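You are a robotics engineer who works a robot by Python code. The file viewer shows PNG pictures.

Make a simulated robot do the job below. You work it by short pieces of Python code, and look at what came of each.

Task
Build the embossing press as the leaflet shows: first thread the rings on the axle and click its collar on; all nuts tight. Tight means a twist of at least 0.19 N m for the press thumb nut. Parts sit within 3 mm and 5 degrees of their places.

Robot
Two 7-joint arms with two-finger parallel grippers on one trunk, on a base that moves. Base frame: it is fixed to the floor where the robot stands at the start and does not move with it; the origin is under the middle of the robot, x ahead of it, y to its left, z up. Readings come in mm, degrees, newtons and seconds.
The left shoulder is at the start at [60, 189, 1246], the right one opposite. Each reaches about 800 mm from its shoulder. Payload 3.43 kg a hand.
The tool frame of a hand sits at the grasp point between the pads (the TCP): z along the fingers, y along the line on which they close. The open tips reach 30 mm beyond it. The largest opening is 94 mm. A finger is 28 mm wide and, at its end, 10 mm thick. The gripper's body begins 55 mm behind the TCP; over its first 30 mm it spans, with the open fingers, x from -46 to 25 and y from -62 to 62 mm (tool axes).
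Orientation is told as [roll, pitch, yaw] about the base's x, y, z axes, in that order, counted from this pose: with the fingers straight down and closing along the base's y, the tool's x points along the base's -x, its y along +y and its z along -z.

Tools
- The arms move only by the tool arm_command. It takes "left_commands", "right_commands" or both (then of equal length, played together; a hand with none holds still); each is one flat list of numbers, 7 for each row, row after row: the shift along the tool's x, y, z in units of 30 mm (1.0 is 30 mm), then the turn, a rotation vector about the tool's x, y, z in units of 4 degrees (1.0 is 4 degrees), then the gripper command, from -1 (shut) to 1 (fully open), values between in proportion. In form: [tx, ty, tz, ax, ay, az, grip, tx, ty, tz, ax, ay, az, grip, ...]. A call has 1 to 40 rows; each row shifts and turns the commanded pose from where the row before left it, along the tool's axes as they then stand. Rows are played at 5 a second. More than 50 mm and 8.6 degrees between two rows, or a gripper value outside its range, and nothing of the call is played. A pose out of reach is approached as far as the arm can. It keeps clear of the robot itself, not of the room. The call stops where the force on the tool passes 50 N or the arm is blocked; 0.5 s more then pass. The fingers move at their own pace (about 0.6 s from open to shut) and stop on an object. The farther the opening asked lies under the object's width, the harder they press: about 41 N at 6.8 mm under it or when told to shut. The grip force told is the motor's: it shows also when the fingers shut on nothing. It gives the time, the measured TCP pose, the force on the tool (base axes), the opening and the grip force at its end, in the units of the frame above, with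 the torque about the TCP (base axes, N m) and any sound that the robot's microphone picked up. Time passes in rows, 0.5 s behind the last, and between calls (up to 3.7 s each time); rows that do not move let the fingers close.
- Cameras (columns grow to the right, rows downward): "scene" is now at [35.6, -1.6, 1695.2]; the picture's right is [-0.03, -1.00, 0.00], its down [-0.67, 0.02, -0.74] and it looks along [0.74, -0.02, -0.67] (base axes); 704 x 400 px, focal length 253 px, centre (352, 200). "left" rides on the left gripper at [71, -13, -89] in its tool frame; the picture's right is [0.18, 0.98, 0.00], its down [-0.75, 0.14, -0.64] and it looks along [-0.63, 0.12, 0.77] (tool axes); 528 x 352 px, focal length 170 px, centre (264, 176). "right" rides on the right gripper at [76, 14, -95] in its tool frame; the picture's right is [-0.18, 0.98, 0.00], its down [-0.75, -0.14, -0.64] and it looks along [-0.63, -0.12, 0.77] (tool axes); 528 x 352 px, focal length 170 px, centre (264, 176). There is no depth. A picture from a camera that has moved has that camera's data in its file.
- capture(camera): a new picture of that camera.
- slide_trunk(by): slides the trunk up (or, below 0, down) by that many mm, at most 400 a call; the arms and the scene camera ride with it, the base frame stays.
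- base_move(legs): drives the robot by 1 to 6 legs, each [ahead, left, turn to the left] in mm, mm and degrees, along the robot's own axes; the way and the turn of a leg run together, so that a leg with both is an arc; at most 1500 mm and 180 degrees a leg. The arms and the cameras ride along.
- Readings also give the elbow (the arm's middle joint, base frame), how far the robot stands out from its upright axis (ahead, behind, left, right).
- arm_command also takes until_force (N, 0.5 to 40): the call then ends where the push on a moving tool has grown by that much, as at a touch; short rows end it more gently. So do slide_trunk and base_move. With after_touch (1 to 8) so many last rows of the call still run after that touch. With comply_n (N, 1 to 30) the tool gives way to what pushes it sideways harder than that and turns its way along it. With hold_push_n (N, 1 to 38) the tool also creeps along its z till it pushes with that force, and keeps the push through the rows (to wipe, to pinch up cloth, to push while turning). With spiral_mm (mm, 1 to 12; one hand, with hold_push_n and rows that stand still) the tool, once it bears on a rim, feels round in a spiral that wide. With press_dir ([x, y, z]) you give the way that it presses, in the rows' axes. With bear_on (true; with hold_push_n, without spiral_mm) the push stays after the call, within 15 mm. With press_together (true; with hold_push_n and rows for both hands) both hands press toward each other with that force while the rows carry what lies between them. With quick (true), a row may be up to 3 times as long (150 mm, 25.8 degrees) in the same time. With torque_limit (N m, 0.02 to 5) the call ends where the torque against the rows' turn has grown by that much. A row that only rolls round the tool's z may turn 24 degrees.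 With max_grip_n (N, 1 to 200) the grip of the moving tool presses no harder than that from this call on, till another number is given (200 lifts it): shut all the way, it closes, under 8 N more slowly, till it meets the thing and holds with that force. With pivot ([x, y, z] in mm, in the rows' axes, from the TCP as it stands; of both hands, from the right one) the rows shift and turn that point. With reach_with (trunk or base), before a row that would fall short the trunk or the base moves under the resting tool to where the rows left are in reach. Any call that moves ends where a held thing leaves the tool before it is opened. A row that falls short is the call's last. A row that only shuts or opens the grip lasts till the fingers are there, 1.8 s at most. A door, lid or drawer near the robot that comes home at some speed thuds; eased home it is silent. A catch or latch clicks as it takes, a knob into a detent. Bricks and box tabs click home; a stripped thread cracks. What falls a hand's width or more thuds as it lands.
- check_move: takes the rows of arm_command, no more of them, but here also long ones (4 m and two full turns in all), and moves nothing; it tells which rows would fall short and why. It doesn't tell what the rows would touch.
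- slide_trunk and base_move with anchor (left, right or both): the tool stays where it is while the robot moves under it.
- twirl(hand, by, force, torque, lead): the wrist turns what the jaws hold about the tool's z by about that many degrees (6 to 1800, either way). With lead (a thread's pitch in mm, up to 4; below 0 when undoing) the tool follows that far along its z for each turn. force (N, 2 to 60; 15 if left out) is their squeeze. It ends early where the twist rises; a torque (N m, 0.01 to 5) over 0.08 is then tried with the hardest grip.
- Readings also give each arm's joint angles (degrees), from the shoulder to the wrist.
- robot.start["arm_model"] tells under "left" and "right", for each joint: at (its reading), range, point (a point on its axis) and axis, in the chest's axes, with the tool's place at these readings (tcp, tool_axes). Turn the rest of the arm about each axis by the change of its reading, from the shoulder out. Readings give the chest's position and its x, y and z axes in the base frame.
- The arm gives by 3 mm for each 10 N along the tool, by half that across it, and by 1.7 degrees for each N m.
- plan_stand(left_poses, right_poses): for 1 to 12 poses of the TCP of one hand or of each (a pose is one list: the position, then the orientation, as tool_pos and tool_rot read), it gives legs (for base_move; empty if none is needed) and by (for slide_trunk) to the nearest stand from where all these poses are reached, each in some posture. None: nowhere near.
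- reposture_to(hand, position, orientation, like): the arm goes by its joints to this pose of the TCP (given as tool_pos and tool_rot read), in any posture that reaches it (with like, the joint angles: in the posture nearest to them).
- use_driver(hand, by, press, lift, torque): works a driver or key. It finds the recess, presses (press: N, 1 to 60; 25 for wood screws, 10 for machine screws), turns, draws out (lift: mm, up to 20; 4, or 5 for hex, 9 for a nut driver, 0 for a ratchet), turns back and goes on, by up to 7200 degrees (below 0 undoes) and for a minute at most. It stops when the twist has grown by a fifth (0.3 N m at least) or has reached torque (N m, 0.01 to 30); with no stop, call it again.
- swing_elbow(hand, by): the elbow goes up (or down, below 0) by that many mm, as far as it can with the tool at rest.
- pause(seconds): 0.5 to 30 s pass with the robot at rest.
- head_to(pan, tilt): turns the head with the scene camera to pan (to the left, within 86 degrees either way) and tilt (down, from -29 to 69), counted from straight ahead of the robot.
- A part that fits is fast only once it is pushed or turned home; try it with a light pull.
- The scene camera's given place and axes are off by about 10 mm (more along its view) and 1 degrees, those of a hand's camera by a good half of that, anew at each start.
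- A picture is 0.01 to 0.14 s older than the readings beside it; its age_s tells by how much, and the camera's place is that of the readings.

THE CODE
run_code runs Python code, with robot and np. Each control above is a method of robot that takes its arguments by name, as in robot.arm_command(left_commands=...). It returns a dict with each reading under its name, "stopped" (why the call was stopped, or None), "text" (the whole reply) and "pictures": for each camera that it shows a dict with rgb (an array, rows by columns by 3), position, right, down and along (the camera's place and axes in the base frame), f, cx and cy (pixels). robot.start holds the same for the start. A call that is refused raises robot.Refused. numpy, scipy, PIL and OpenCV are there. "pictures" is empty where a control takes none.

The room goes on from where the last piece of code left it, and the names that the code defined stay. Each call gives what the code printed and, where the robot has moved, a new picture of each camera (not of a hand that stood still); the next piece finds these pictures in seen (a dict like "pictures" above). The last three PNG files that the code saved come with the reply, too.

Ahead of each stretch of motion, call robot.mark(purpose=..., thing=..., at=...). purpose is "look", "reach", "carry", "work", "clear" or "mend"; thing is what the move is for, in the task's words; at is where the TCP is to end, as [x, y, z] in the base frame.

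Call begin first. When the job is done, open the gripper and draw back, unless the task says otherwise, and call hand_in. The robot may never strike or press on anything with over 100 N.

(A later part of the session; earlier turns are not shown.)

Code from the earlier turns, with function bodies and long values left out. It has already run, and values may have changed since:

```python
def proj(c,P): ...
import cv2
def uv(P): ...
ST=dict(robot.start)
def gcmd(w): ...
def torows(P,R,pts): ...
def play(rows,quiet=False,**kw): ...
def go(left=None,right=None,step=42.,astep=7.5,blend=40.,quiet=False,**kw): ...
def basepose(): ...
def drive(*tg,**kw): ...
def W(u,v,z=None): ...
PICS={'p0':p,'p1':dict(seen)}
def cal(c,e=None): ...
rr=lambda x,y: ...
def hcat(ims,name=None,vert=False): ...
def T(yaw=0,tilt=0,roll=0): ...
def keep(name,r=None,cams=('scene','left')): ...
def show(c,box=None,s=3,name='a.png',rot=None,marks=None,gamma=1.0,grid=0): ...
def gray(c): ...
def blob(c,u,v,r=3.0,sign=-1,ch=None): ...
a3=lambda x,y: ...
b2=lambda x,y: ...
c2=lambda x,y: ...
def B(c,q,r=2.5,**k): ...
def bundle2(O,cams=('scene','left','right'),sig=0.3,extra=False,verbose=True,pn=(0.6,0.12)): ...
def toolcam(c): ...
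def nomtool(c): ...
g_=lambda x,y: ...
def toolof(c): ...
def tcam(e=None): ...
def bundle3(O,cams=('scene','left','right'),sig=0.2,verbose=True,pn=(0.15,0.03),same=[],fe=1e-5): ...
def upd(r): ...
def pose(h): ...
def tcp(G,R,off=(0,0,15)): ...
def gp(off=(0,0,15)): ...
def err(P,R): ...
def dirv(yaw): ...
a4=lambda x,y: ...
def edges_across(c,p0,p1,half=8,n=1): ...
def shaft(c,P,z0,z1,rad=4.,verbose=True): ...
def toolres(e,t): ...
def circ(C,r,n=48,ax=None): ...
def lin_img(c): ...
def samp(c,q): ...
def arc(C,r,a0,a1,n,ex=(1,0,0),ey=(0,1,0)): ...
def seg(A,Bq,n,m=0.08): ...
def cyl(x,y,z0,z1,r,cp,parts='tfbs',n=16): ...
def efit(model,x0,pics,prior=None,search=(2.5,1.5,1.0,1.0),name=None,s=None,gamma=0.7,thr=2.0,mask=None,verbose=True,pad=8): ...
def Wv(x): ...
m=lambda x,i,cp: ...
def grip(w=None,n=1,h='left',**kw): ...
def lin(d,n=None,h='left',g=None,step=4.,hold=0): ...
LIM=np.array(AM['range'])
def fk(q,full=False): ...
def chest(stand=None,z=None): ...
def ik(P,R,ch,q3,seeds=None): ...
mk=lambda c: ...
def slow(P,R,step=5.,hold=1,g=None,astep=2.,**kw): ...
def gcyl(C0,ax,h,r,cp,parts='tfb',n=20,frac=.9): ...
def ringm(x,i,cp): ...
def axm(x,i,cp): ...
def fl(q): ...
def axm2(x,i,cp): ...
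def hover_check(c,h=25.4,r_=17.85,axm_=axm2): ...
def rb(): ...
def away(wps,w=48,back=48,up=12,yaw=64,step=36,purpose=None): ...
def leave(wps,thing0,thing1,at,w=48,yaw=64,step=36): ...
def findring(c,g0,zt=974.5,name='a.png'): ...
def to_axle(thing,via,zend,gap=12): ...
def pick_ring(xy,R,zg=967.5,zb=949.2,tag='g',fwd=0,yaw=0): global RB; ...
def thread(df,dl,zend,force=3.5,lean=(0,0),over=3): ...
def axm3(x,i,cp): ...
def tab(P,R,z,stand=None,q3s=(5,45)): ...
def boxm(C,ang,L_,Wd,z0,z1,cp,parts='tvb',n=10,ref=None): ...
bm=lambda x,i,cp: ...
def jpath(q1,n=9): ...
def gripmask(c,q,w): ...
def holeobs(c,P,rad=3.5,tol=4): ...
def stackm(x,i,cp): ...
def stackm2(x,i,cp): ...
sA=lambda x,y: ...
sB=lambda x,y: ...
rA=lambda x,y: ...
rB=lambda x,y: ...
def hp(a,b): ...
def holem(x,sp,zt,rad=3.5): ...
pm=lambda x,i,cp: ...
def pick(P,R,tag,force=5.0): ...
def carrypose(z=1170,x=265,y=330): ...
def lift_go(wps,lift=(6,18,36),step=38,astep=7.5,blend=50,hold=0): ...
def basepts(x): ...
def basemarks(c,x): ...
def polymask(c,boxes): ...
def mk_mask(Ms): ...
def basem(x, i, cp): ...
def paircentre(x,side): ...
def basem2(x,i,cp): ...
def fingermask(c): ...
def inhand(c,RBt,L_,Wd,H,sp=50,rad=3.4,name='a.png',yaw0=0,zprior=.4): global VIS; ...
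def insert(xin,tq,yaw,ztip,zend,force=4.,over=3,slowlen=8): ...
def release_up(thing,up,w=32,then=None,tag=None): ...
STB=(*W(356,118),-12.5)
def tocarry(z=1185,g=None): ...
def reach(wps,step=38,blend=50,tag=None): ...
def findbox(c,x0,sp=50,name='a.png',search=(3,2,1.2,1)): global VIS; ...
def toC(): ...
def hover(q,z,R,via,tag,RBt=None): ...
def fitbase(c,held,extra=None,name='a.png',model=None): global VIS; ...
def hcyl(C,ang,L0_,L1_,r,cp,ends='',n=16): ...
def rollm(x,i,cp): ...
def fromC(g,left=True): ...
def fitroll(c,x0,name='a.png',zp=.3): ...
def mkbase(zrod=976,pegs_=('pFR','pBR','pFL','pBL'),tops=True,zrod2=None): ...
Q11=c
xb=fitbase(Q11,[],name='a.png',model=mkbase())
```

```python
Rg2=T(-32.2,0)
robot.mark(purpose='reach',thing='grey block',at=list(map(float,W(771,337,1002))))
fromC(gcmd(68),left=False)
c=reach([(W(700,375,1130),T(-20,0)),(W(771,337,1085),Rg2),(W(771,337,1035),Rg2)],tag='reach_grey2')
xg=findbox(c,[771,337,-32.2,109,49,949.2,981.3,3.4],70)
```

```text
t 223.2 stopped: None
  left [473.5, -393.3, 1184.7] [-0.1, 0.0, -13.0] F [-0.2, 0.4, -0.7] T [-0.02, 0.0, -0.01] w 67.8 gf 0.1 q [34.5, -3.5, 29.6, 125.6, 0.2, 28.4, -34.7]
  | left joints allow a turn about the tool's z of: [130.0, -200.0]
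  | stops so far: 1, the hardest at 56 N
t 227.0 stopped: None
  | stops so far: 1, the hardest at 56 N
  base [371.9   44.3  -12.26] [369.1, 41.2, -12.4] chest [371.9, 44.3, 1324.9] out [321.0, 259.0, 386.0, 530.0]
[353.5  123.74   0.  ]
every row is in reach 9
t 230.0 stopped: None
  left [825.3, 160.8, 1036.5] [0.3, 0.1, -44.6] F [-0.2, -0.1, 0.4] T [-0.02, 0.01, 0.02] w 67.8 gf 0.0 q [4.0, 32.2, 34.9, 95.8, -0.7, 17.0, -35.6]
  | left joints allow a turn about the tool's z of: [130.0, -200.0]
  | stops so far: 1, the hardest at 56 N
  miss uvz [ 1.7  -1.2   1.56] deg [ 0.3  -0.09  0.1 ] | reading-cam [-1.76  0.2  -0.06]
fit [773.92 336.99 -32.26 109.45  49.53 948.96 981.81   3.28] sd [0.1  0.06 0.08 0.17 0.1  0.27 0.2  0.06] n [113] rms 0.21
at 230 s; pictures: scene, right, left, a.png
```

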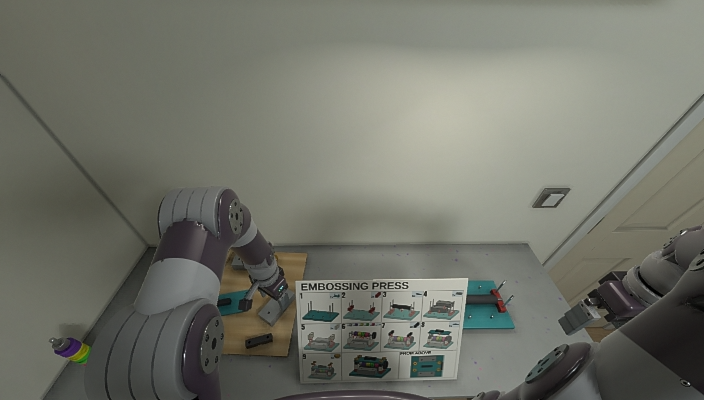

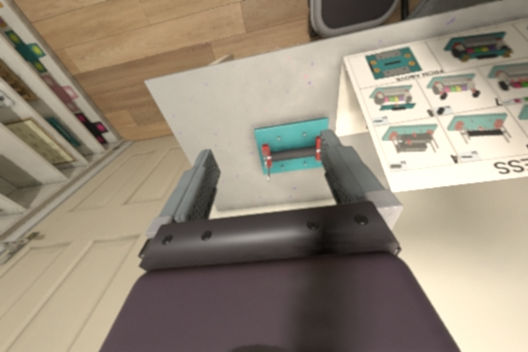

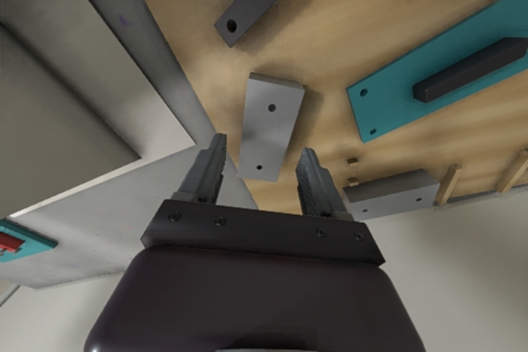

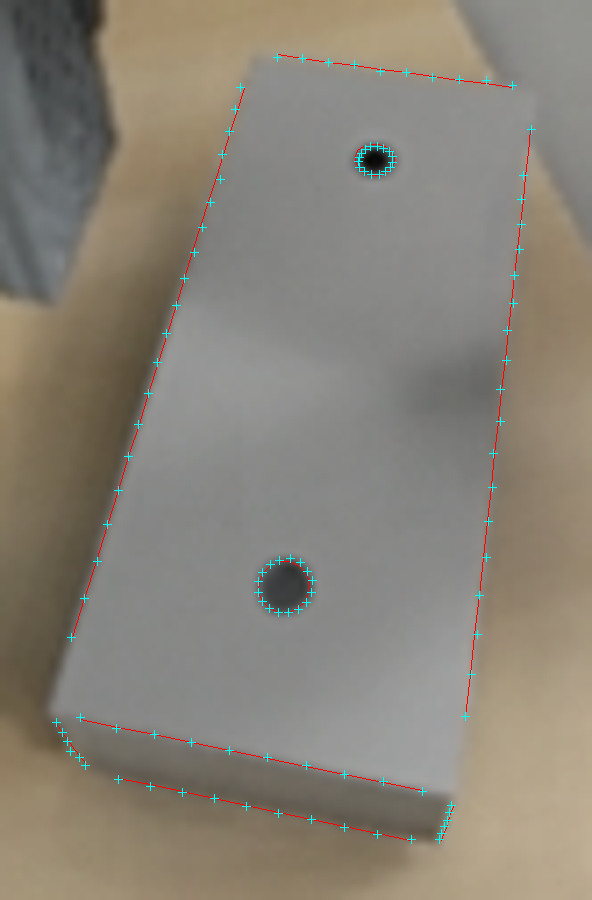

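```python
Rg2=T(xg[2],0)
Pg=W(xg[0],xg[1],981.9-9+30)
c=pick(Pg,Rg2,'grey2')
Pt,Rt=pose('left');RB=Rt.T@(W(xg[0],xg[1],949.2)-Pt);print(RB)
xi=inhand(c,RB,109.6,49.7,32.8,70,3.3)
```

```text
t 231.8 stopped: None
  left [827.5, 159.3, 1000.8] [-0.3, 0.0, -44.7] F [0.5, 0.0, 0.3] T [-0.04, 0.02, -0.02] w 67.8 gf 0.1 q [4.2, 38.1, 36.0, 91.8, 1.0, 14.1, -37.4]
  | left joints allow a turn about the tool's z of: [130.0, -210.0]
  | stops so far: 1, the hardest at 56 N
  miss uvz [-0.24 -1.17 -0.76] deg [-0.12  0.12  0.12] | reading-cam [-0.53 -1.11 -1.34]
t 232.9 stopped: None
  left [827.8, 159.5, 1001.3] [-0.3, 0.1, -44.7] F [-0.3, -0.5, 1.1] T [-0.02, -0.01, 0.01] w 49.4 gf 41.0 q [4.2, 38.1, 35.9, 91.8, 0.6, 14.3, -37.1]
  | left joints allow a turn about the tool's z of: [130.0, -210.0]
  | stops so far: 1, the hardest at 56 N
[ 0.03  1.01 52.67]
fit [772.82 336.53 -32.26 948.59 109.57  49.68  32.69   3.33] sd [0.1  0.06 0.07 0.23 0.15 0.1  0.17 0.05] n [98] rms 0.22
pred [773.92 336.99 949.2 ] -32.18 in tool [ 0.72  0.03 53.29]
at 233 s; pictures: scene, left, a.png
```

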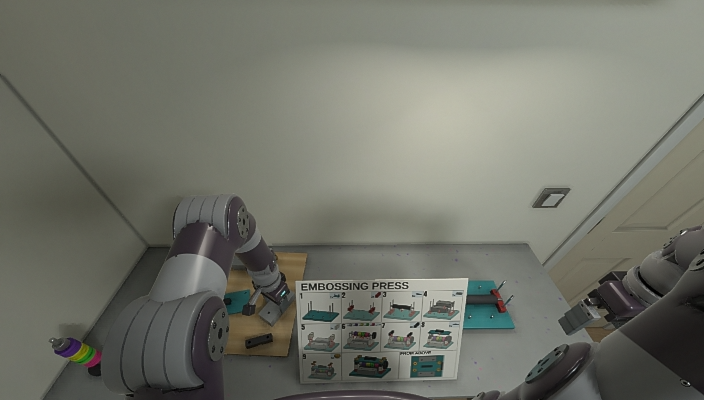

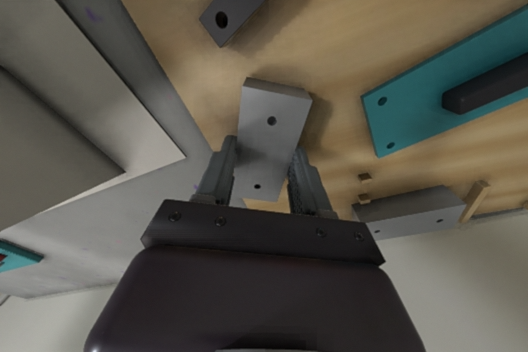

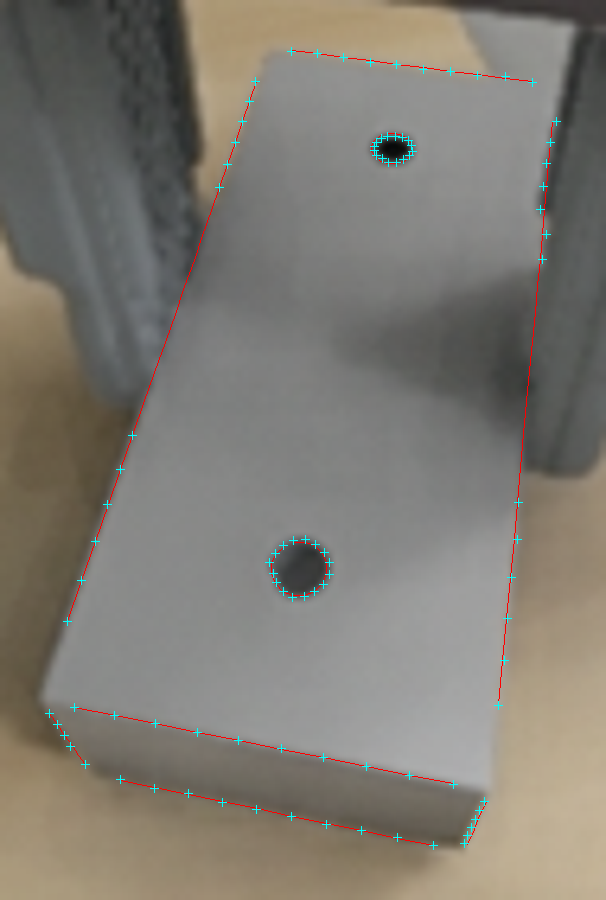

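```python
RB=np.array([0.4,0.0,52.9]);R90=T(89.7,0)
robot.mark(purpose='carry',thing='grey block',at=list(map(float,W(829,-301.6,956.4+52.9))))
r=lift_go([(W(740,370,1100),T(-10,0)),(carrypose(1185),R90)],hold=2)
assert ST['left_grip_width']>47
toC()
c=keep('q12',None,('left',))['left']
xi=inhand(c,RB,109.6,49.7,32.8,70,3.3)
```

```text
every row is in reach 23
t 237.9 stopped: None
  left [700.2, 305.9, 1183.5] [0.0, -0.1, 77.0] F [-0.1, 0.1, -0.5] T [0.0, 0.03, -0.02] w 49.4 gf 40.8 q [34.5, -4.0, 29.9, 126.1, 0.0, 27.9, 54.7]
  | left joints allow a turn about the tool's z of: [220.0, -110.0]
  | stops so far: 1, the hardest at 56 N
  miss uvz [-1.46  0.46 -1.52] deg [ 0.09  0.01 -0.32] | reading-cam [0.41 0.02 0.02]
t 242.0 stopped: None
  | stops so far: 1, the hardest at 56 N
  base [ 146.5  -645.2   -12.76] [146.5, -650.6, -12.9] chest [146.5, -645.2, 1324.7] out [319.0, 259.0, 383.0, 531.0]
[ 282.67 -598.2     0.  ]
fit [ 547.53 -271.19   88.65 1129.7   109.52   49.65   32.76    3.33] sd [0.05 0.1  0.06 0.22 0.14 0.1  0.17 0.04] n [99] rms 0.18
pred [ 547.43 -270.86 1130.14] 88.86 in tool [ 0.73 -0.11 53.34]
at 242 s; pictures: scene, right, left, a.png
```

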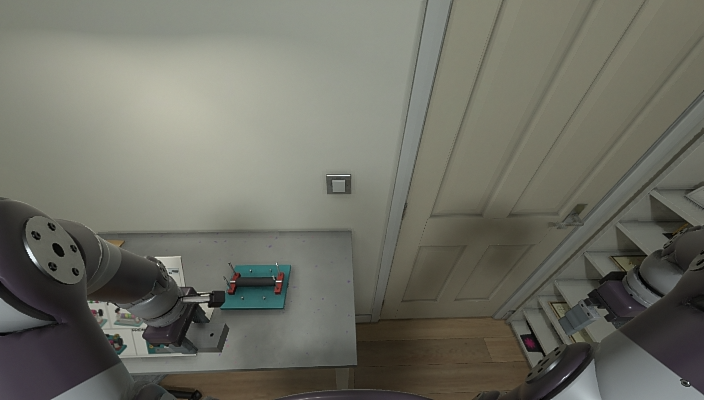

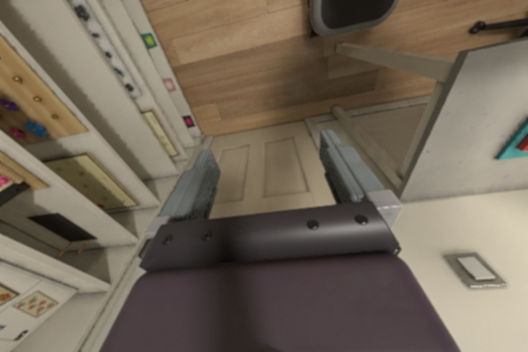

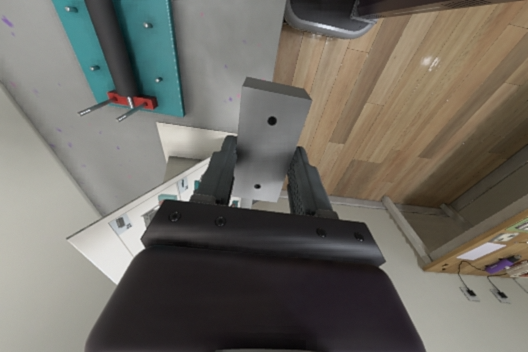

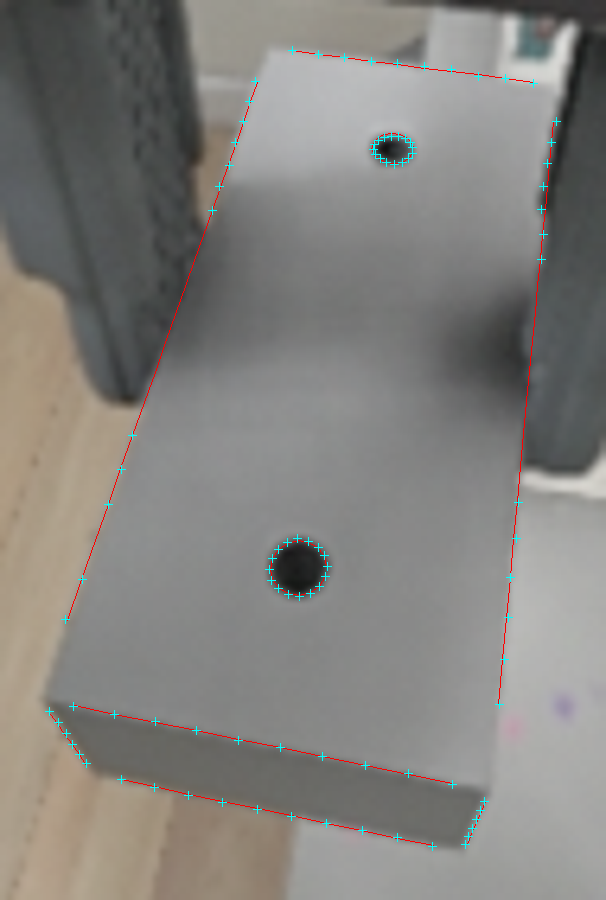

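```python
RB=np.array([0.73,-0.05,53.3]);R90=T(89.85,0)
q=W(828.8,-301.9)
c=hover(q,979,R90,[(W(700,-301,1160),R90),(W(829,-302,1125),R90)],'q13')
xi=inhand(c,RB,109.6,49.7,32.8,70,3.3,name='b.png')
GH=[(-55+.7,55+.7,-25,25,20.5,53.5)]
xb=fitbase(c,GH,model=mkbase(pegs_=('pFR','pFL')))
rods,pegs=basepts(xb);print(uv(np.array([*(pegs['pBR']+pegs['pBL'])/2,0])))
```

```text
every row is in reach 16
t 246.0 stopped: None
  left [745.2, -476.1, 1032.9] [0.0, -0.1, 77.3] F [-0.3, 0.4, -1.0] T [0.01, 0.01, -0.03] w 49.4 gf 40.9 q [12.7, 56.4, 18.6, 64.5, 0.0, 40.4, 77.5]
  | left joints allow a turn about the tool's z of: [250.0, -90.0]
  | stops so far: 1, the hardest at 56 N
  miss uvz [ 1.11 -2.27  0.33] deg [ 0.05 -0.09  0.11] | reading-cam [ 0.68 -0.24  0.27]
fit [ 829.84 -304.25   89.85  979.36  109.58   49.92   32.84    3.3 ] sd [0.05 0.1  0.06 0.23 0.14 0.1  0.17 0.05] n [97] rms 0.19
pred [ 829.99 -304.11  979.33] 89.96 in tool [ 0.88  0.1  53.28]
fit [ 778.08 -301.85   -0.19  956.46 1051.03  968.    154.79  195.01    2.9 ] sd [0.11 0.03 0.03 0.2  0.2  1.   0.21 0.09 0.02] n [121] rms 0.2
[ 828.08 -302.01    0.  ]
at 246 s; pictures: scene, left, b.png, a.png
```

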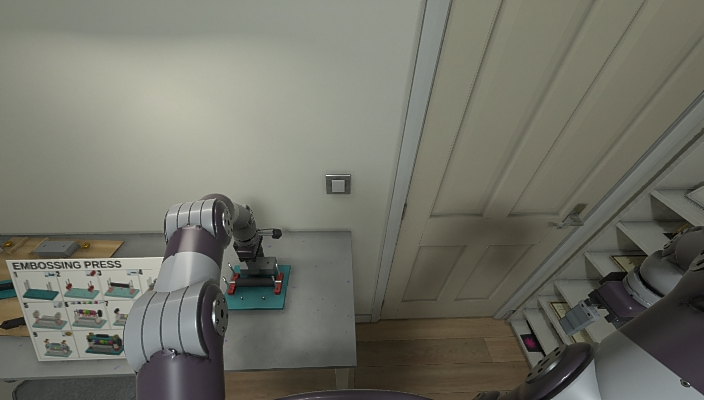

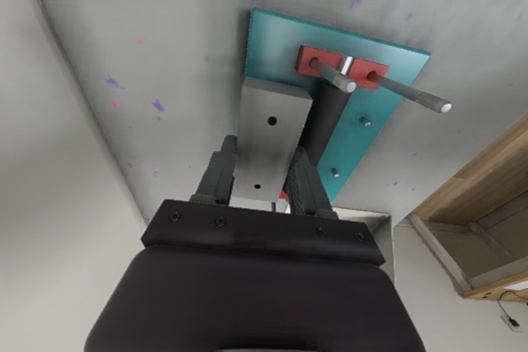

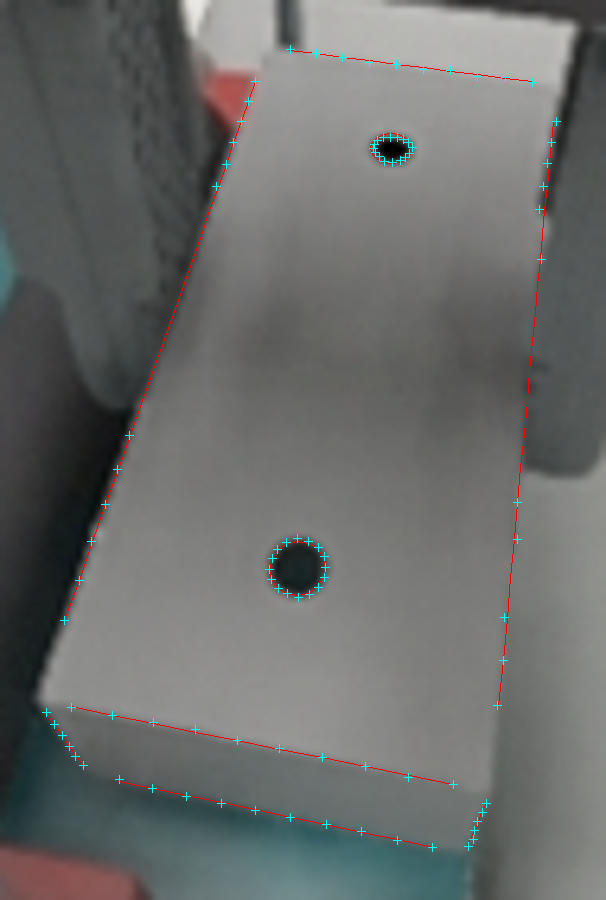

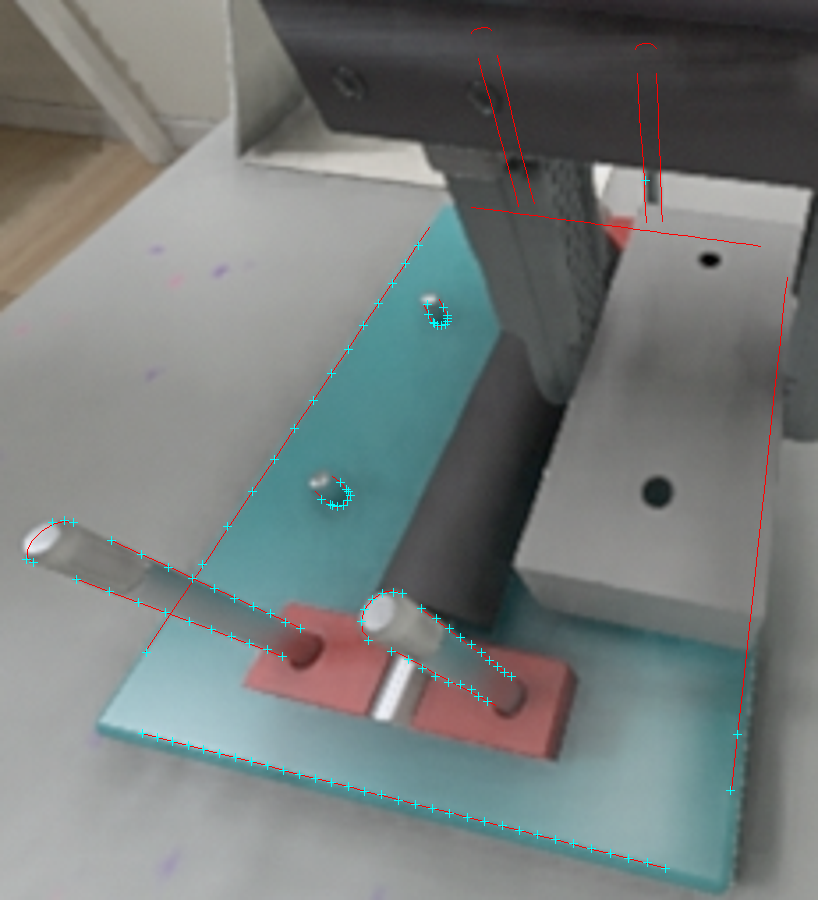

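```python
r=insert(xi,[828.1,-302.0],89.75,969.5,956.4,force=4)
```

```text
t 249.2 stopped: stopped in row 12 (left hand): the force on the tool changed by as much as was asked; the commanded pose now lies on the row's line, as far along as the tool got
  left [744.0, -474.6, 1008.4] [0.0, 0.0, 77.3] F [0.9, -0.1, -1.0] T [0.01, -0.06, -0.02] w 49.4 gf 41.6 q [13.0, 59.3, 19.0, 62.9, 0.1, 38.5, 77.1]
  | left joints allow a turn about the tool's z of: [250.0, -90.0]
  | stops so far: 1, the hardest at 56 N
  | stopped in row 12 (left hand): the force on the tool changed by as much as was asked; the commanded pose now lies on the row's line, as far along as the tool got
part bottom at [ 828.19 -302.52  956.53]
at 249 s; pictures: scene, left
```

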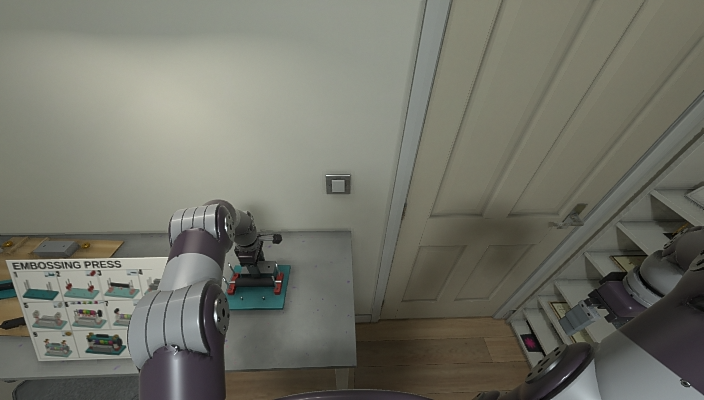

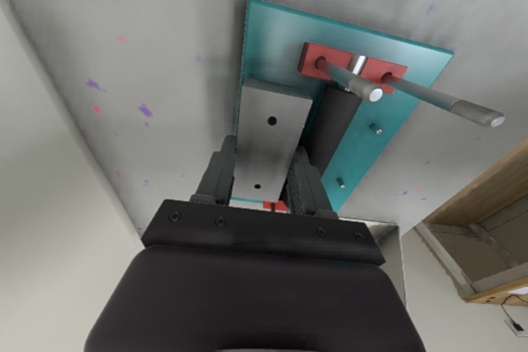

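```python
def rel_narrow(thing,side,up=110,w=53.6,tag=None):
    Pt,Rt=pose('left');g=gcmd(w);d=W(side*1.1,0,0)
    robot.mark(purpose='clear',thing=thing,at=list(map(float,Pt+[0,0,up])))
    zs=[0,0,0,3,9,18]+list(np.linspace(18,up,5)[1:])
    r=play({'left':torows(Pt,Rt,[(Pt+d+[0,0,z],Rt,g) for z in zs])})
    return keep(tag or 'rel_'+thing,r,('left',))['left']
c=rel_narrow('grey block',+1,tag='q14')
xg=findbox(c,[828.1,-302,89.8,109.6,49.8,956.4,989.2,3.3],70)
```

```text
t 251.6 stopped: None
  left [745.1, -473.9, 1120.0] [-0.1, -0.1, 77.3] F [1.1, 0.6, -0.5] T [0.0, 0.0, 0.02] w 52.9 gf 0.0 q [13.0, 46.1, 16.5, 68.9, 0.0, 48.3, 77.1]
  | left joints allow a turn about the tool's z of: [250.0, -90.0]
  | stops so far: 1, the hardest at 56 N
fit [ 828.71 -301.78   89.74  109.52   49.8   956.35  989.04    3.11] sd [0.05 0.1  0.09 0.17 0.11 0.29 0.25 0.07] n [109] rms 0.17
at 252 s; pictures: scene, left, a.png
```

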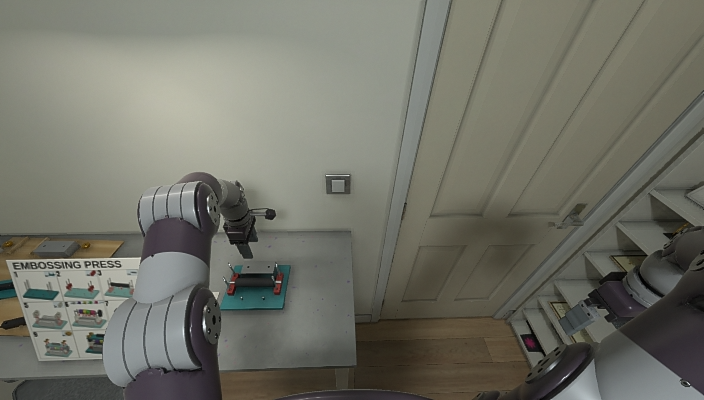

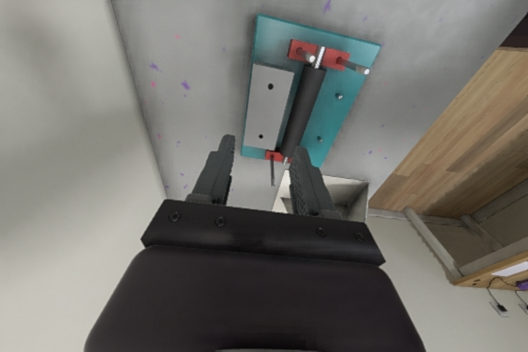

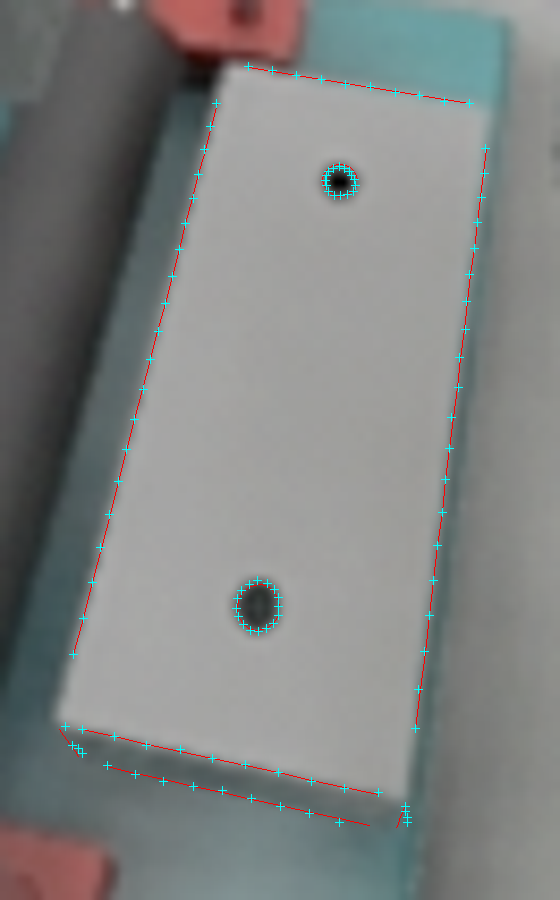

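```python
def backB(g,R,via=None):
    wp=(via or [])+[(carrypose(1185),R,g)]
    r=go(left=wp,step=42);assert not r['stopped']
    r=drive(STB);print(uv(np.array([*basepose()[:2],0])))
Rg1=T(88.8,0)
robot.mark(purpose='reach',thing='grey block',at=list(map(float,W(934.4,467.3,1003))))
backB(gcmd(68),Rg1,[(W(735,-300,1150),Rg1)])
c=reach([(W(840,465,1115),Rg1),(W(928,467.3,1062),Rg1),(W(933.5,467.3,1035),Rg1)],tag='reach_grey1',blend=40)
xg=findbox(c,[934.4,467.3,88.8,109.5,49.7,949.2,981.9,3.3],70)
```

```text
t 253.9 stopped: None
  left [480.0, -383.1, 1185.0] [0.1, 0.2, 76.4] F [-0.6, 0.5, 0.6] T [0.01, 0.02, -0.04] w 66.9 gf 0.1 q [34.6, -4.6, 31.1, 124.3, 0.3, 29.5, 54.3]
  | left joints allow a turn about the tool's z of: [220.0, -110.0]
  | stops so far: 1, the hardest at 56 N
t 257.7 stopped: None
  | stops so far: 1, the hardest at 56 N
  base [372.6   38.8  -12.67] [370.3, 41.9, -12.5] chest [372.6, 38.8, 1324.4] out [322.0, 258.0, 387.0, 530.0]
[355.37 118.53   0.  ]
every row is in reach 11
t 260.6 stopped: None
  left [1014.7, 253.1, 1034.2] [0.3, 0.2, 76.5] F [0.2, -0.7, -0.7] T [0.03, 0.02, 0.03] w 66.9 gf 0.0 q [17.6, 67.9, 11.5, 48.9, 0.2, 51.9, 71.3]
  | left joints allow a turn about the tool's z of: [240.0, -100.0]
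  | stops so far: 1, the hardest at 56 N
  miss uvz [ 1.29 -0.47 -0.11] deg [-0.05  0.32  0.07] | reading-cam [ 1.02 -0.34 -0.69]
fit [934.22 467.17  88.74 109.77  49.73 949.34 982.01   3.31] sd [0.04 0.1  0.07 0.16 0.1  0.28 0.2  0.05] n [111] rms 0.16
at 261 s; pictures: scene, right, left, a.png
```

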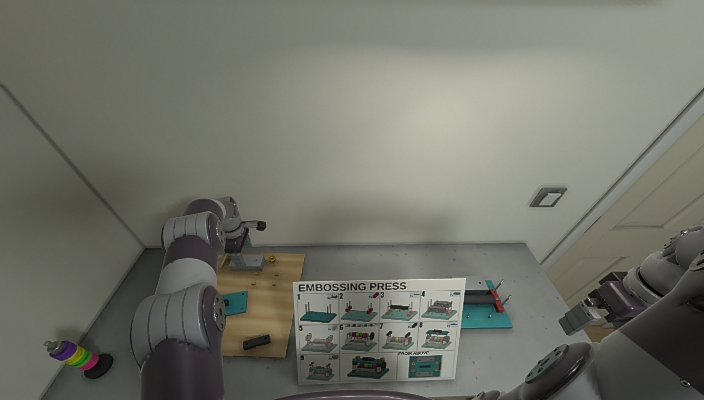

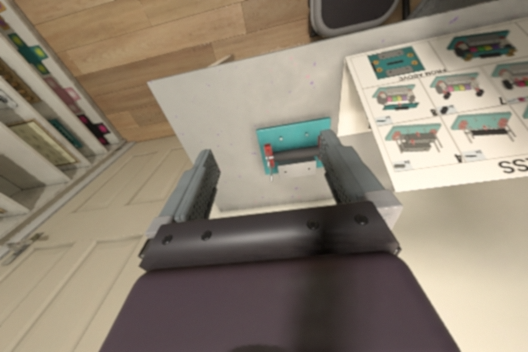

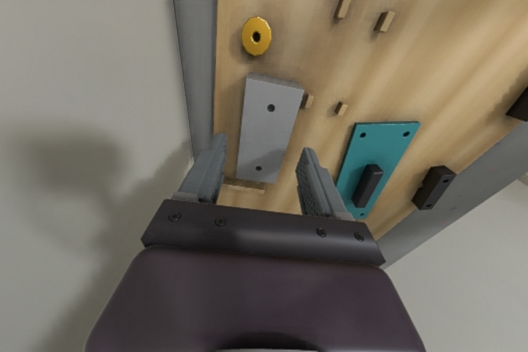

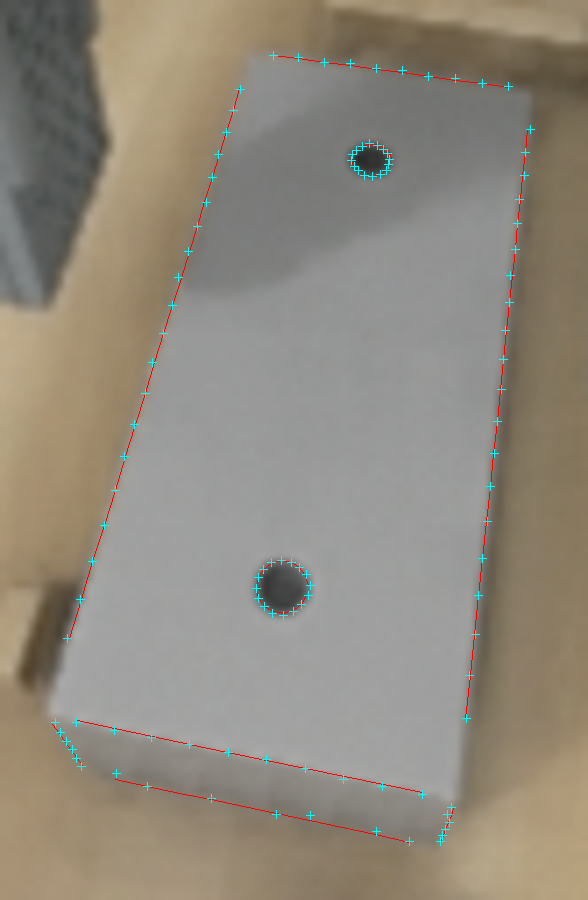

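```python
Rg1=T(xg[2],0)
c=pick(W(xg[0],xg[1],982-9+30),Rg1,'grey1')
assert 47<ST['left_grip_width']<51
Pt,Rt=pose('left');RB=Rt.T@(W(xg[0],xg[1],949.2)-Pt);print(RB)
xi=inhand(c,RB,109.6,49.7,32.8,70,3.3,name=None)
Pt,Rt=toolof(c);RB=Rt.T@(W(xi[0],xi[1],xi[3])-Pt)
robot.mark(purpose='carry',thing='grey block',at=list(map(float,W(728.5,-301.6,956.4+53))))
r=lift_go([(W(860,465,1095),Rg1),(carrypose(1185),Rg1)],hold=1)
assert ST['left_grip_width']>47
toC()
c=keep('q15',None,('left',))['left']
xi=inhand(c,RB,109.6,49.7,32.8,70,3.3)
```

```text
t 262.4 stopped: None
  left [1011.6, 251.7, 1001.9] [-0.1, -0.3, 76.4] F [0.0, -0.8, -0.1] T [0.0, 0.03, 0.02] w 66.9 gf 0.1 q [17.4, 72.0, 11.8, 46.7, -0.2, 49.2, 71.8]
  | left joints allow a turn about the tool's z of: [240.0, -100.0]
  | stops so far: 1, the hardest at 56 N
  miss uvz [-0.19 -2.98 -0.68] deg [ 0.27 -0.13  0.14] | reading-cam [-0.76  0.67 -0.42]
t 263.4 stopped: None
  left [1012.3, 252.9, 1001.8] [-0.4, -0.2, 75.9] F [0.6, 0.8, 0.9] T [0.0, 0.02, -0.03] w 48.9 gf 40.7 q [17.4, 71.4, 12.3, 47.3, -0.1, 48.5, 71.3]
  | left joints allow a turn about the tool's z of: [240.0, -100.0]
  | stops so far: 1, the hardest at 56 N
[-0.74  0.47 52.54]
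fit [934.58 467.2   88.72 948.37 109.6   49.58  32.57   3.4 ] sd [0.04 0.1  0.07 0.22 0.14 0.1  0.17 0.04] n [98] rms 0.18
pred [934.22 467.17 949.2 ] 88.44 in tool [-0.77  0.11 53.37]
every row is in reach 15
t 267.6 stopped: None
  left [706.2, 298.2, 1185.2] [0.1, 0.1, 76.2] F [0.5, 1.1, -1.6] T [0.01, -0.02, 0.02] w 48.9 gf 40.7 q [34.0, -5.5, 32.7, 123.3, 0.1, 29.6, 54.8]
  | left joints allow a turn about the tool's z of: [220.0, -110.0]
  | stops so far: 1, the hardest at 56 N
  miss uvz [0.09 1.17 0.34] deg [-0.09  0.22  0.02] | reading-cam [ 0.14 -1.68 -0.14]
t 271.8 stopped: None
  | stops so far: 1, the hardest at 56 N
  base [ 149.9 -653.7  -12.4] [150.0, -654.2, -12.5] chest [149.9, -653.7, 1325.6] out [324.0, 259.0, 383.0, 531.0]
[ 287.83 -605.76    0.  ]
fit [ 553.63 -275.83   89.11 1132.75  109.56   49.91   32.83    3.3 ] sd [0.04 0.1  0.06 0.23 0.15 0.1  0.17 0.05] n [100] rms 0.21
pred [ 553.29 -276.43 1133.61] 88.97 in tool [-1.38 -0.22 54.23]
at 272 s; pictures: scene, right, left, a.png
```

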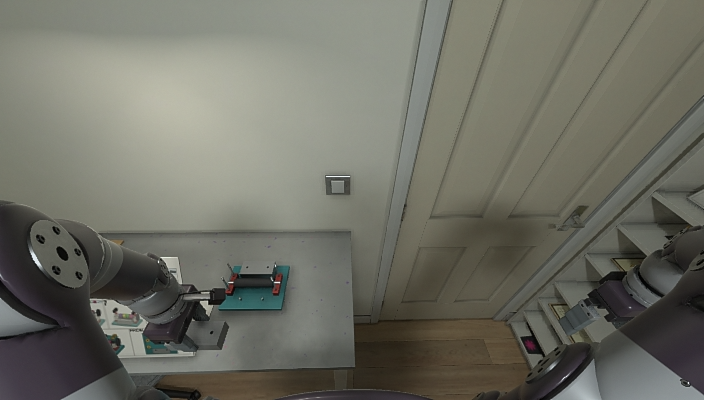

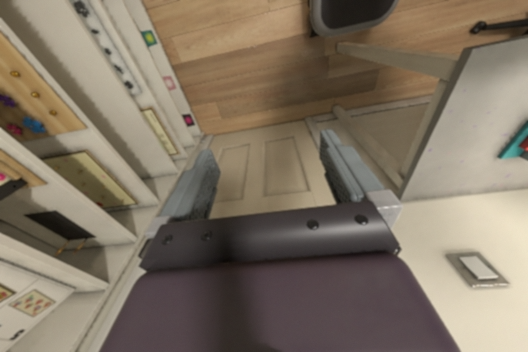

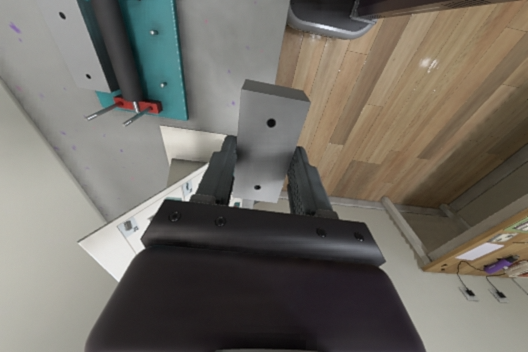

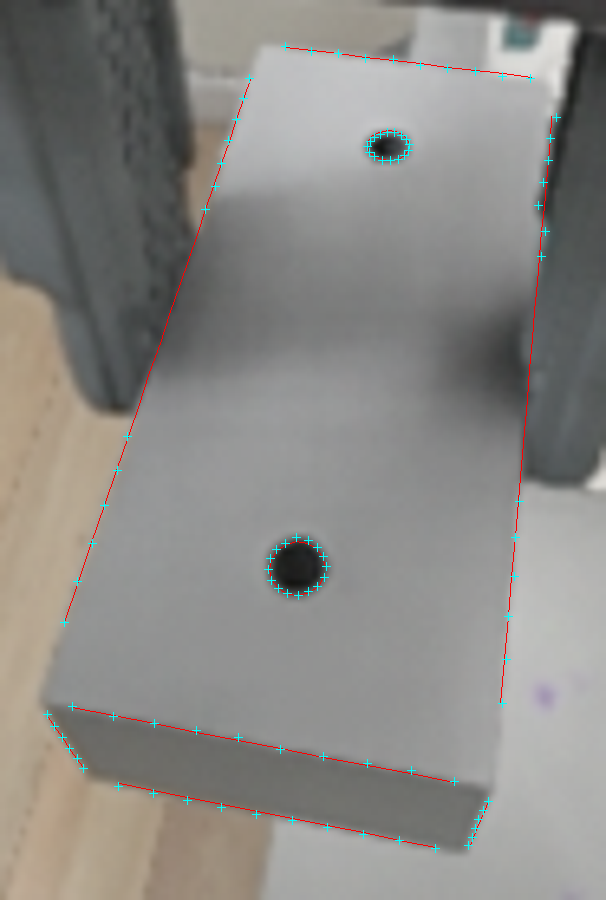

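```python
for k in ('pick_grey1','q15'):
    x_=inhand(PICS[k]['left'],np.array([-.5,0,52.9]),109.6,49.7,32.8,70,3.3,name=None,zprior=.1)
Pt,Rt=toolof(PICS['q15']['left']);RB=Rt.T@(W(x_[0],x_[1],x_[3])-Pt)
R90=T(89.6,0)
c=hover(W(728.2,-301.2),979,R90,[(W(690,-301,1140),R90),(W(728,-301,1100),R90)],'q16')
xi=inhand(c,RB,109.6,49.7,32.8,70,3.3,name='b.png',zprior=.15)
GH=[(-56,55,-25,25,20.,53.5)]
def gmask(c,boxes):
    M=np.zeros(c['rgb'].shape[:2],np.uint8);cc=cal(c)
    for (u_,v_,du,dv,z0,z1) in boxes:
        K=np.array([W(u_+a*du,v_+b*dv,z) for a in (-1,1) for b in (-1,1) for z in (z0,z1)])
        cv2.fillConvexPoly(M,np.round(cv2.convexHull(proj(cc,K).astype(np.float32))-.5).astype(np.int32),1)
    return cv2.dilate(M,np.ones((5,5),np.uint8))
xb=fitbase(c,GH,model=mkbase(pegs_=()))
rods,pegs=basepts(xb);print(uv(np.array([*(pegs['pFR']+pegs['pFL'])/2,0])))
```

```text
fit [934.61 467.1   88.72 948.74 109.51  49.49  32.39   3.4 ] sd [0.04 0.09 0.07 0.09 0.13 0.09 0.14 0.04] n [98] rms 0.18
pred [934.68 466.92 948.84] 88.44 in tool [-0.68  0.08 53.  ]
fit [ 553.69 -276.16   89.13 1133.9   109.28   49.69   32.34    3.3 ] sd [0.04 0.09 0.06 0.09 0.14 0.1  0.14 0.05] n [100] rms 0.25
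pred [ 553.4  -276.7  1134.08] 88.97 in tool [-1.05 -0.28 53.08]
every row is in reach 13
t 275.2 stopped: None
  left [645.7, -454.2, 1030.7] [0.1, 0.0, 77.2] F [-0.5, 0.1, -0.5] T [0.02, -0.02, -0.02] w 48.9 gf 40.6 q [16.6, 37.6, 33.4, 85.4, 0.0, 23.6, 72.9]
  | left joints allow a turn about the tool's z of: [240.0, -100.0]
  | stops so far: 1, the hardest at 56 N
  miss uvz [ 0.77 -1.65 -0.49] deg [ 0.09  0.17 -0.04] | reading-cam [ 0.07  0.21 -0.88]
fit [ 728.76 -303.07   89.8   978.27  109.26   49.75   32.58    3.29] sd [0.04 0.09 0.06 0.13 0.14 0.1  0.14 0.05] n [99] rms 0.21
pred [ 728.8  -302.8   978.51] 89.56 in tool [-0.78 -0.25 53.32]
fit [ 778.67 -301.88   -0.48  956.74 1050.5   968.    155.25  194.97    2.95] sd [0.15 0.05 0.07 0.21 0.16 1.   0.25 0.17 0.02] n [77] rms 0.26
[ 728.67 -301.46    0.  ]
at 275 s; pictures: scene, left, b.png, a.png
```

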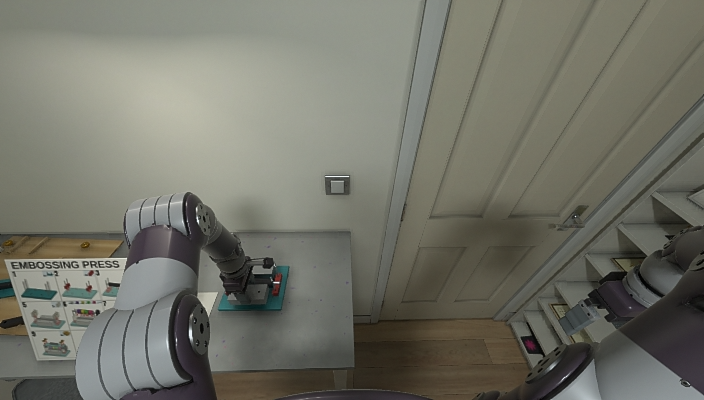

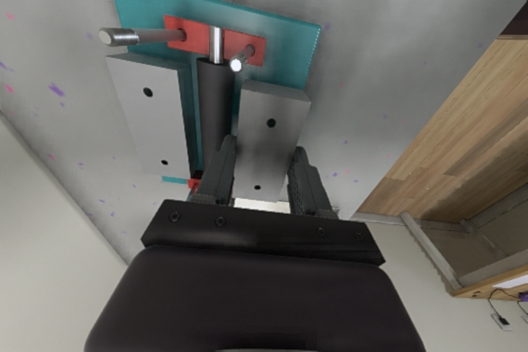

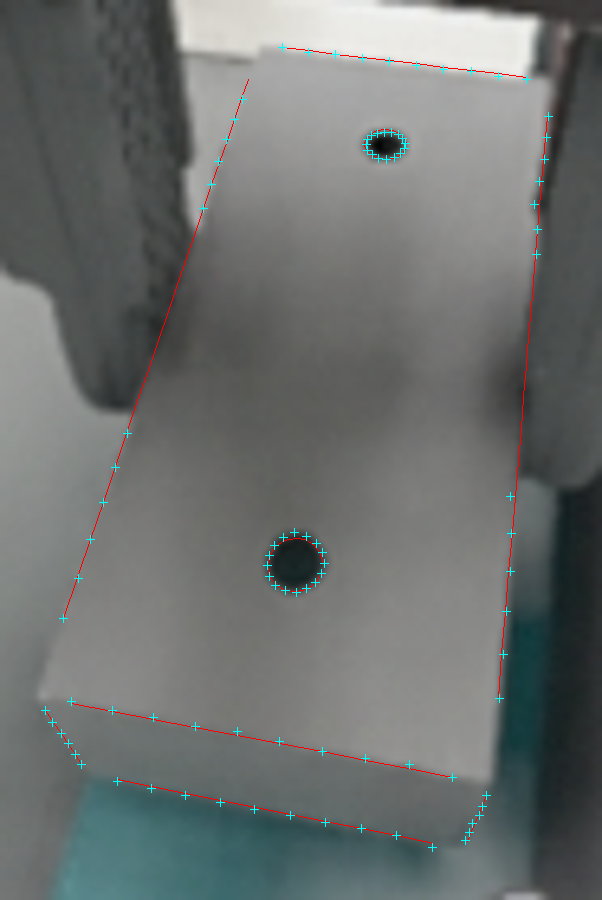

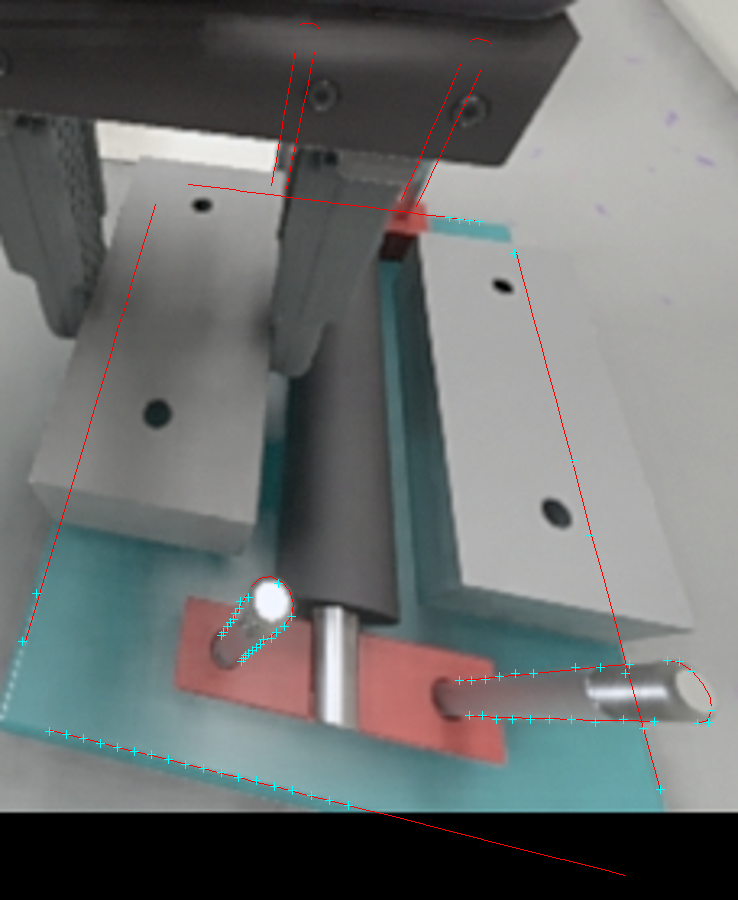

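```python
VIS={}
f=lambda x,i,cp:boxm(Wv(x),x[2],109.6,49.75,x[3]-32.7,x[3],cp)+holem(x,70,x[3],3.3)
x2=efit(f,[828.5,-301.9,89.7,989.1],[cal(c)],prior=[4,4,3,.3],mask=mk_mask([c['M']]),name=None)
tq=np.array([728.6,-301.5]);alt=np.array([x2[0]-100,x2[1]+.55]);print(alt)
if np.abs(alt-tq).max()<1.0:
    tq=.65*tq+.35*alt
    r=insert(xi,tq,89.7,969.5,956.4,force=4)
```

```text
fit [ 828.73 -301.82   89.64  989.07] sd [0.08 0.05 0.06 0.14] n [127] rms 0.2
[ 728.73 -301.27]
t 278.0 stopped: stopped in row 11 (left hand): the force on the tool changed by as much as was asked; the commanded pose now lies on the row's line, as far along as the tool got
  left [645.0, -453.2, 1010.3] [-0.3, -0.3, 77.1] F [0.2, -2.4, -1.0] T [-0.13, 0.0, -0.01] w 48.9 gf 41.0 q [16.8, 40.6, 34.2, 83.6, -0.4, 21.2, 73.0]
  | left joints allow a turn about the tool's z of: [240.0, -100.0]
  | stops so far: 1, the hardest at 56 N
  | stopped in row 11 (left hand): the force on the tool changed by as much as was asked; the commanded pose now lies on the row's line, as far along as the tool got
part bottom at [ 727.98 -300.12  956.22]
at 278 s; pictures: scene, left
```

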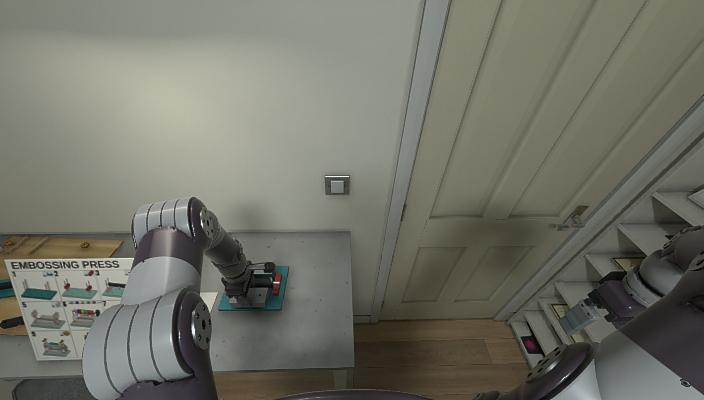

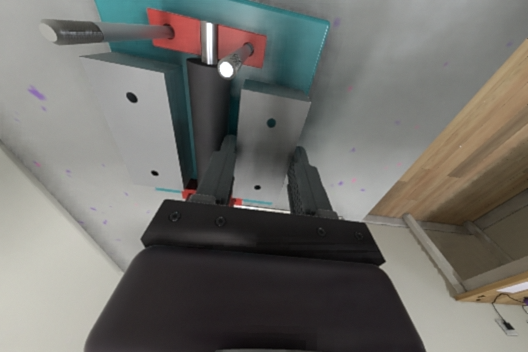

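```python
c=rel_narrow('grey block',-1,tag='q17')
xg=findbox(c,[728.6,-301.3,89.7,109.6,49.8,956.4,989.2,3.3],70,name=None)
xg2=findbox(c,[828.6,-301.8,89.7,109.6,49.8,956.4,989.2,3.3],70,name=None)
show(c,(120,0,380,200),5,'a.png',gamma=.7)
for z in (1323,1360):
  for nm,P_,yaw in (('w1',(756.2,695.1),-12.7),('w2',(907.2,688.2),-2.5)):
    for tl in (0,10,15,20,25,30):
        R_=T(yaw,tl);print(z,nm,tl,tab(tcp(W(*P_,975),R_,(0,0,20)),R_,z,STB,(20,)),tab(tcp(W(*P_,1020),R_,(0,0,20)),R_,z,STB,(20,)))
```

```text
t 280.6 stopped: None
  left [645.4, -453.0, 1118.7] [-0.3, -0.3, 77.1] F [0.9, -0.8, -1.0] T [0.01, 0.01, 0.01] w 53.1 gf 0.0 q [16.7, 25.3, 29.5, 91.6, -0.4, 33.3, 73.1]
  | left joints allow a turn about the tool's z of: [240.0, -100.0]
  | stops so far: 1, the hardest at 56 N
fit [ 727.91 -300.82   89.65  109.71   49.56  956.43  989.22    3.09] sd [0.06 0.1  0.09 0.17 0.12 0.29 0.25 0.07] n [110] rms 0.18
fit [ 828.93 -301.53   89.62  109.73   49.73  956.7   988.92    3.09] sd [0.09 0.09 0.08 0.16 0.11 0.27 0.22 0.07] n [133] rms 0.19
1323 w1 0 [[49, 65, 20, 51, 0, 44, -61]] [[49, 58, 20, 56, 0, 46, -61]]
1323 w1 10 [[53, 62, 20, 59, 16, 36, -78]] [[53, 56, 20, 63, 15, 39, -77]]
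1323 w1 15 [[55, 62, 20, 62, 26, 34, -88]] [[55, 55, 20, 65, 24, 36, -86]]
1323 w1 20 [[57, 62, 20, 64, 36, 33, -100]] [[57, 55, 20, 68, 34, 35, -97]]
1323 w1 25 [[59, 62, 20, 65, 46, 34, -111]] [[59, 55, 20, 69, 43, 36, -107]]
1323 w1 30 [[61, 63, 20, 66, 55, 36, -121]] [[61, 56, 20, 70, 52, 37, -117]]
1323 w2 0 [] []
1323 w2 10 [] []
1323 w2 15 [] []
1323 w2 20 [] [[43, 74, 20, 22, 18, 51, -55]]
1323 w2 25 [[44, 79, 20, 24, 27, 43, -64]] [[44, 70, 20, 33, 27, 42, -65]]
1323 w2 30 [[46, 76, 20, 32, 38, 37, -76]] [[46, 68, 20, 40, 38, 37, -76]]
1360 w1 0 [[49, 71, 20, 46, 0, 43, -61]] [[49, 64, 20, 52, 0, 44, -61]]
1360 w1 10 [[53, 68, 20, 54, 16, 34, -79]] [[53, 61, 20, 60, 15, 36, -78]]
1360 w1 15 [[55, 68, 20, 57, 27, 32, -90]] [[55, 60, 20, 62, 25, 34, -88]]
1360 w1 20 [[57, 68, 20, 59, 37, 32, -101]] [[57, 60, 20, 64, 36, 33, -99]]
1360 w1 25 [[59, 68, 20, 60, 48, 33, -113]] [[59, 61, 20, 66, 46, 34, -110]]
1360 w1 30 [[61, 69, 20, 61, 57, 35, -123]] [[61, 61, 20, 67, 55, 36, -120]]
1360 w2 0 [] []
1360 w2 10 [] []
1360 w2 15 [] []
1360 w2 20 [] [[43, 84, 20, 9, 17, 54, -54]]
1360 w2 25 [] [[44, 77, 20, 26, 27, 42, -65]]
1360 w2 30 [[46, 85, 20, 21, 37, 39, -74]] [[46, 75, 20, 34, 38, 37, -76]]
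at 281 s; pictures: scene, left, a.png
```

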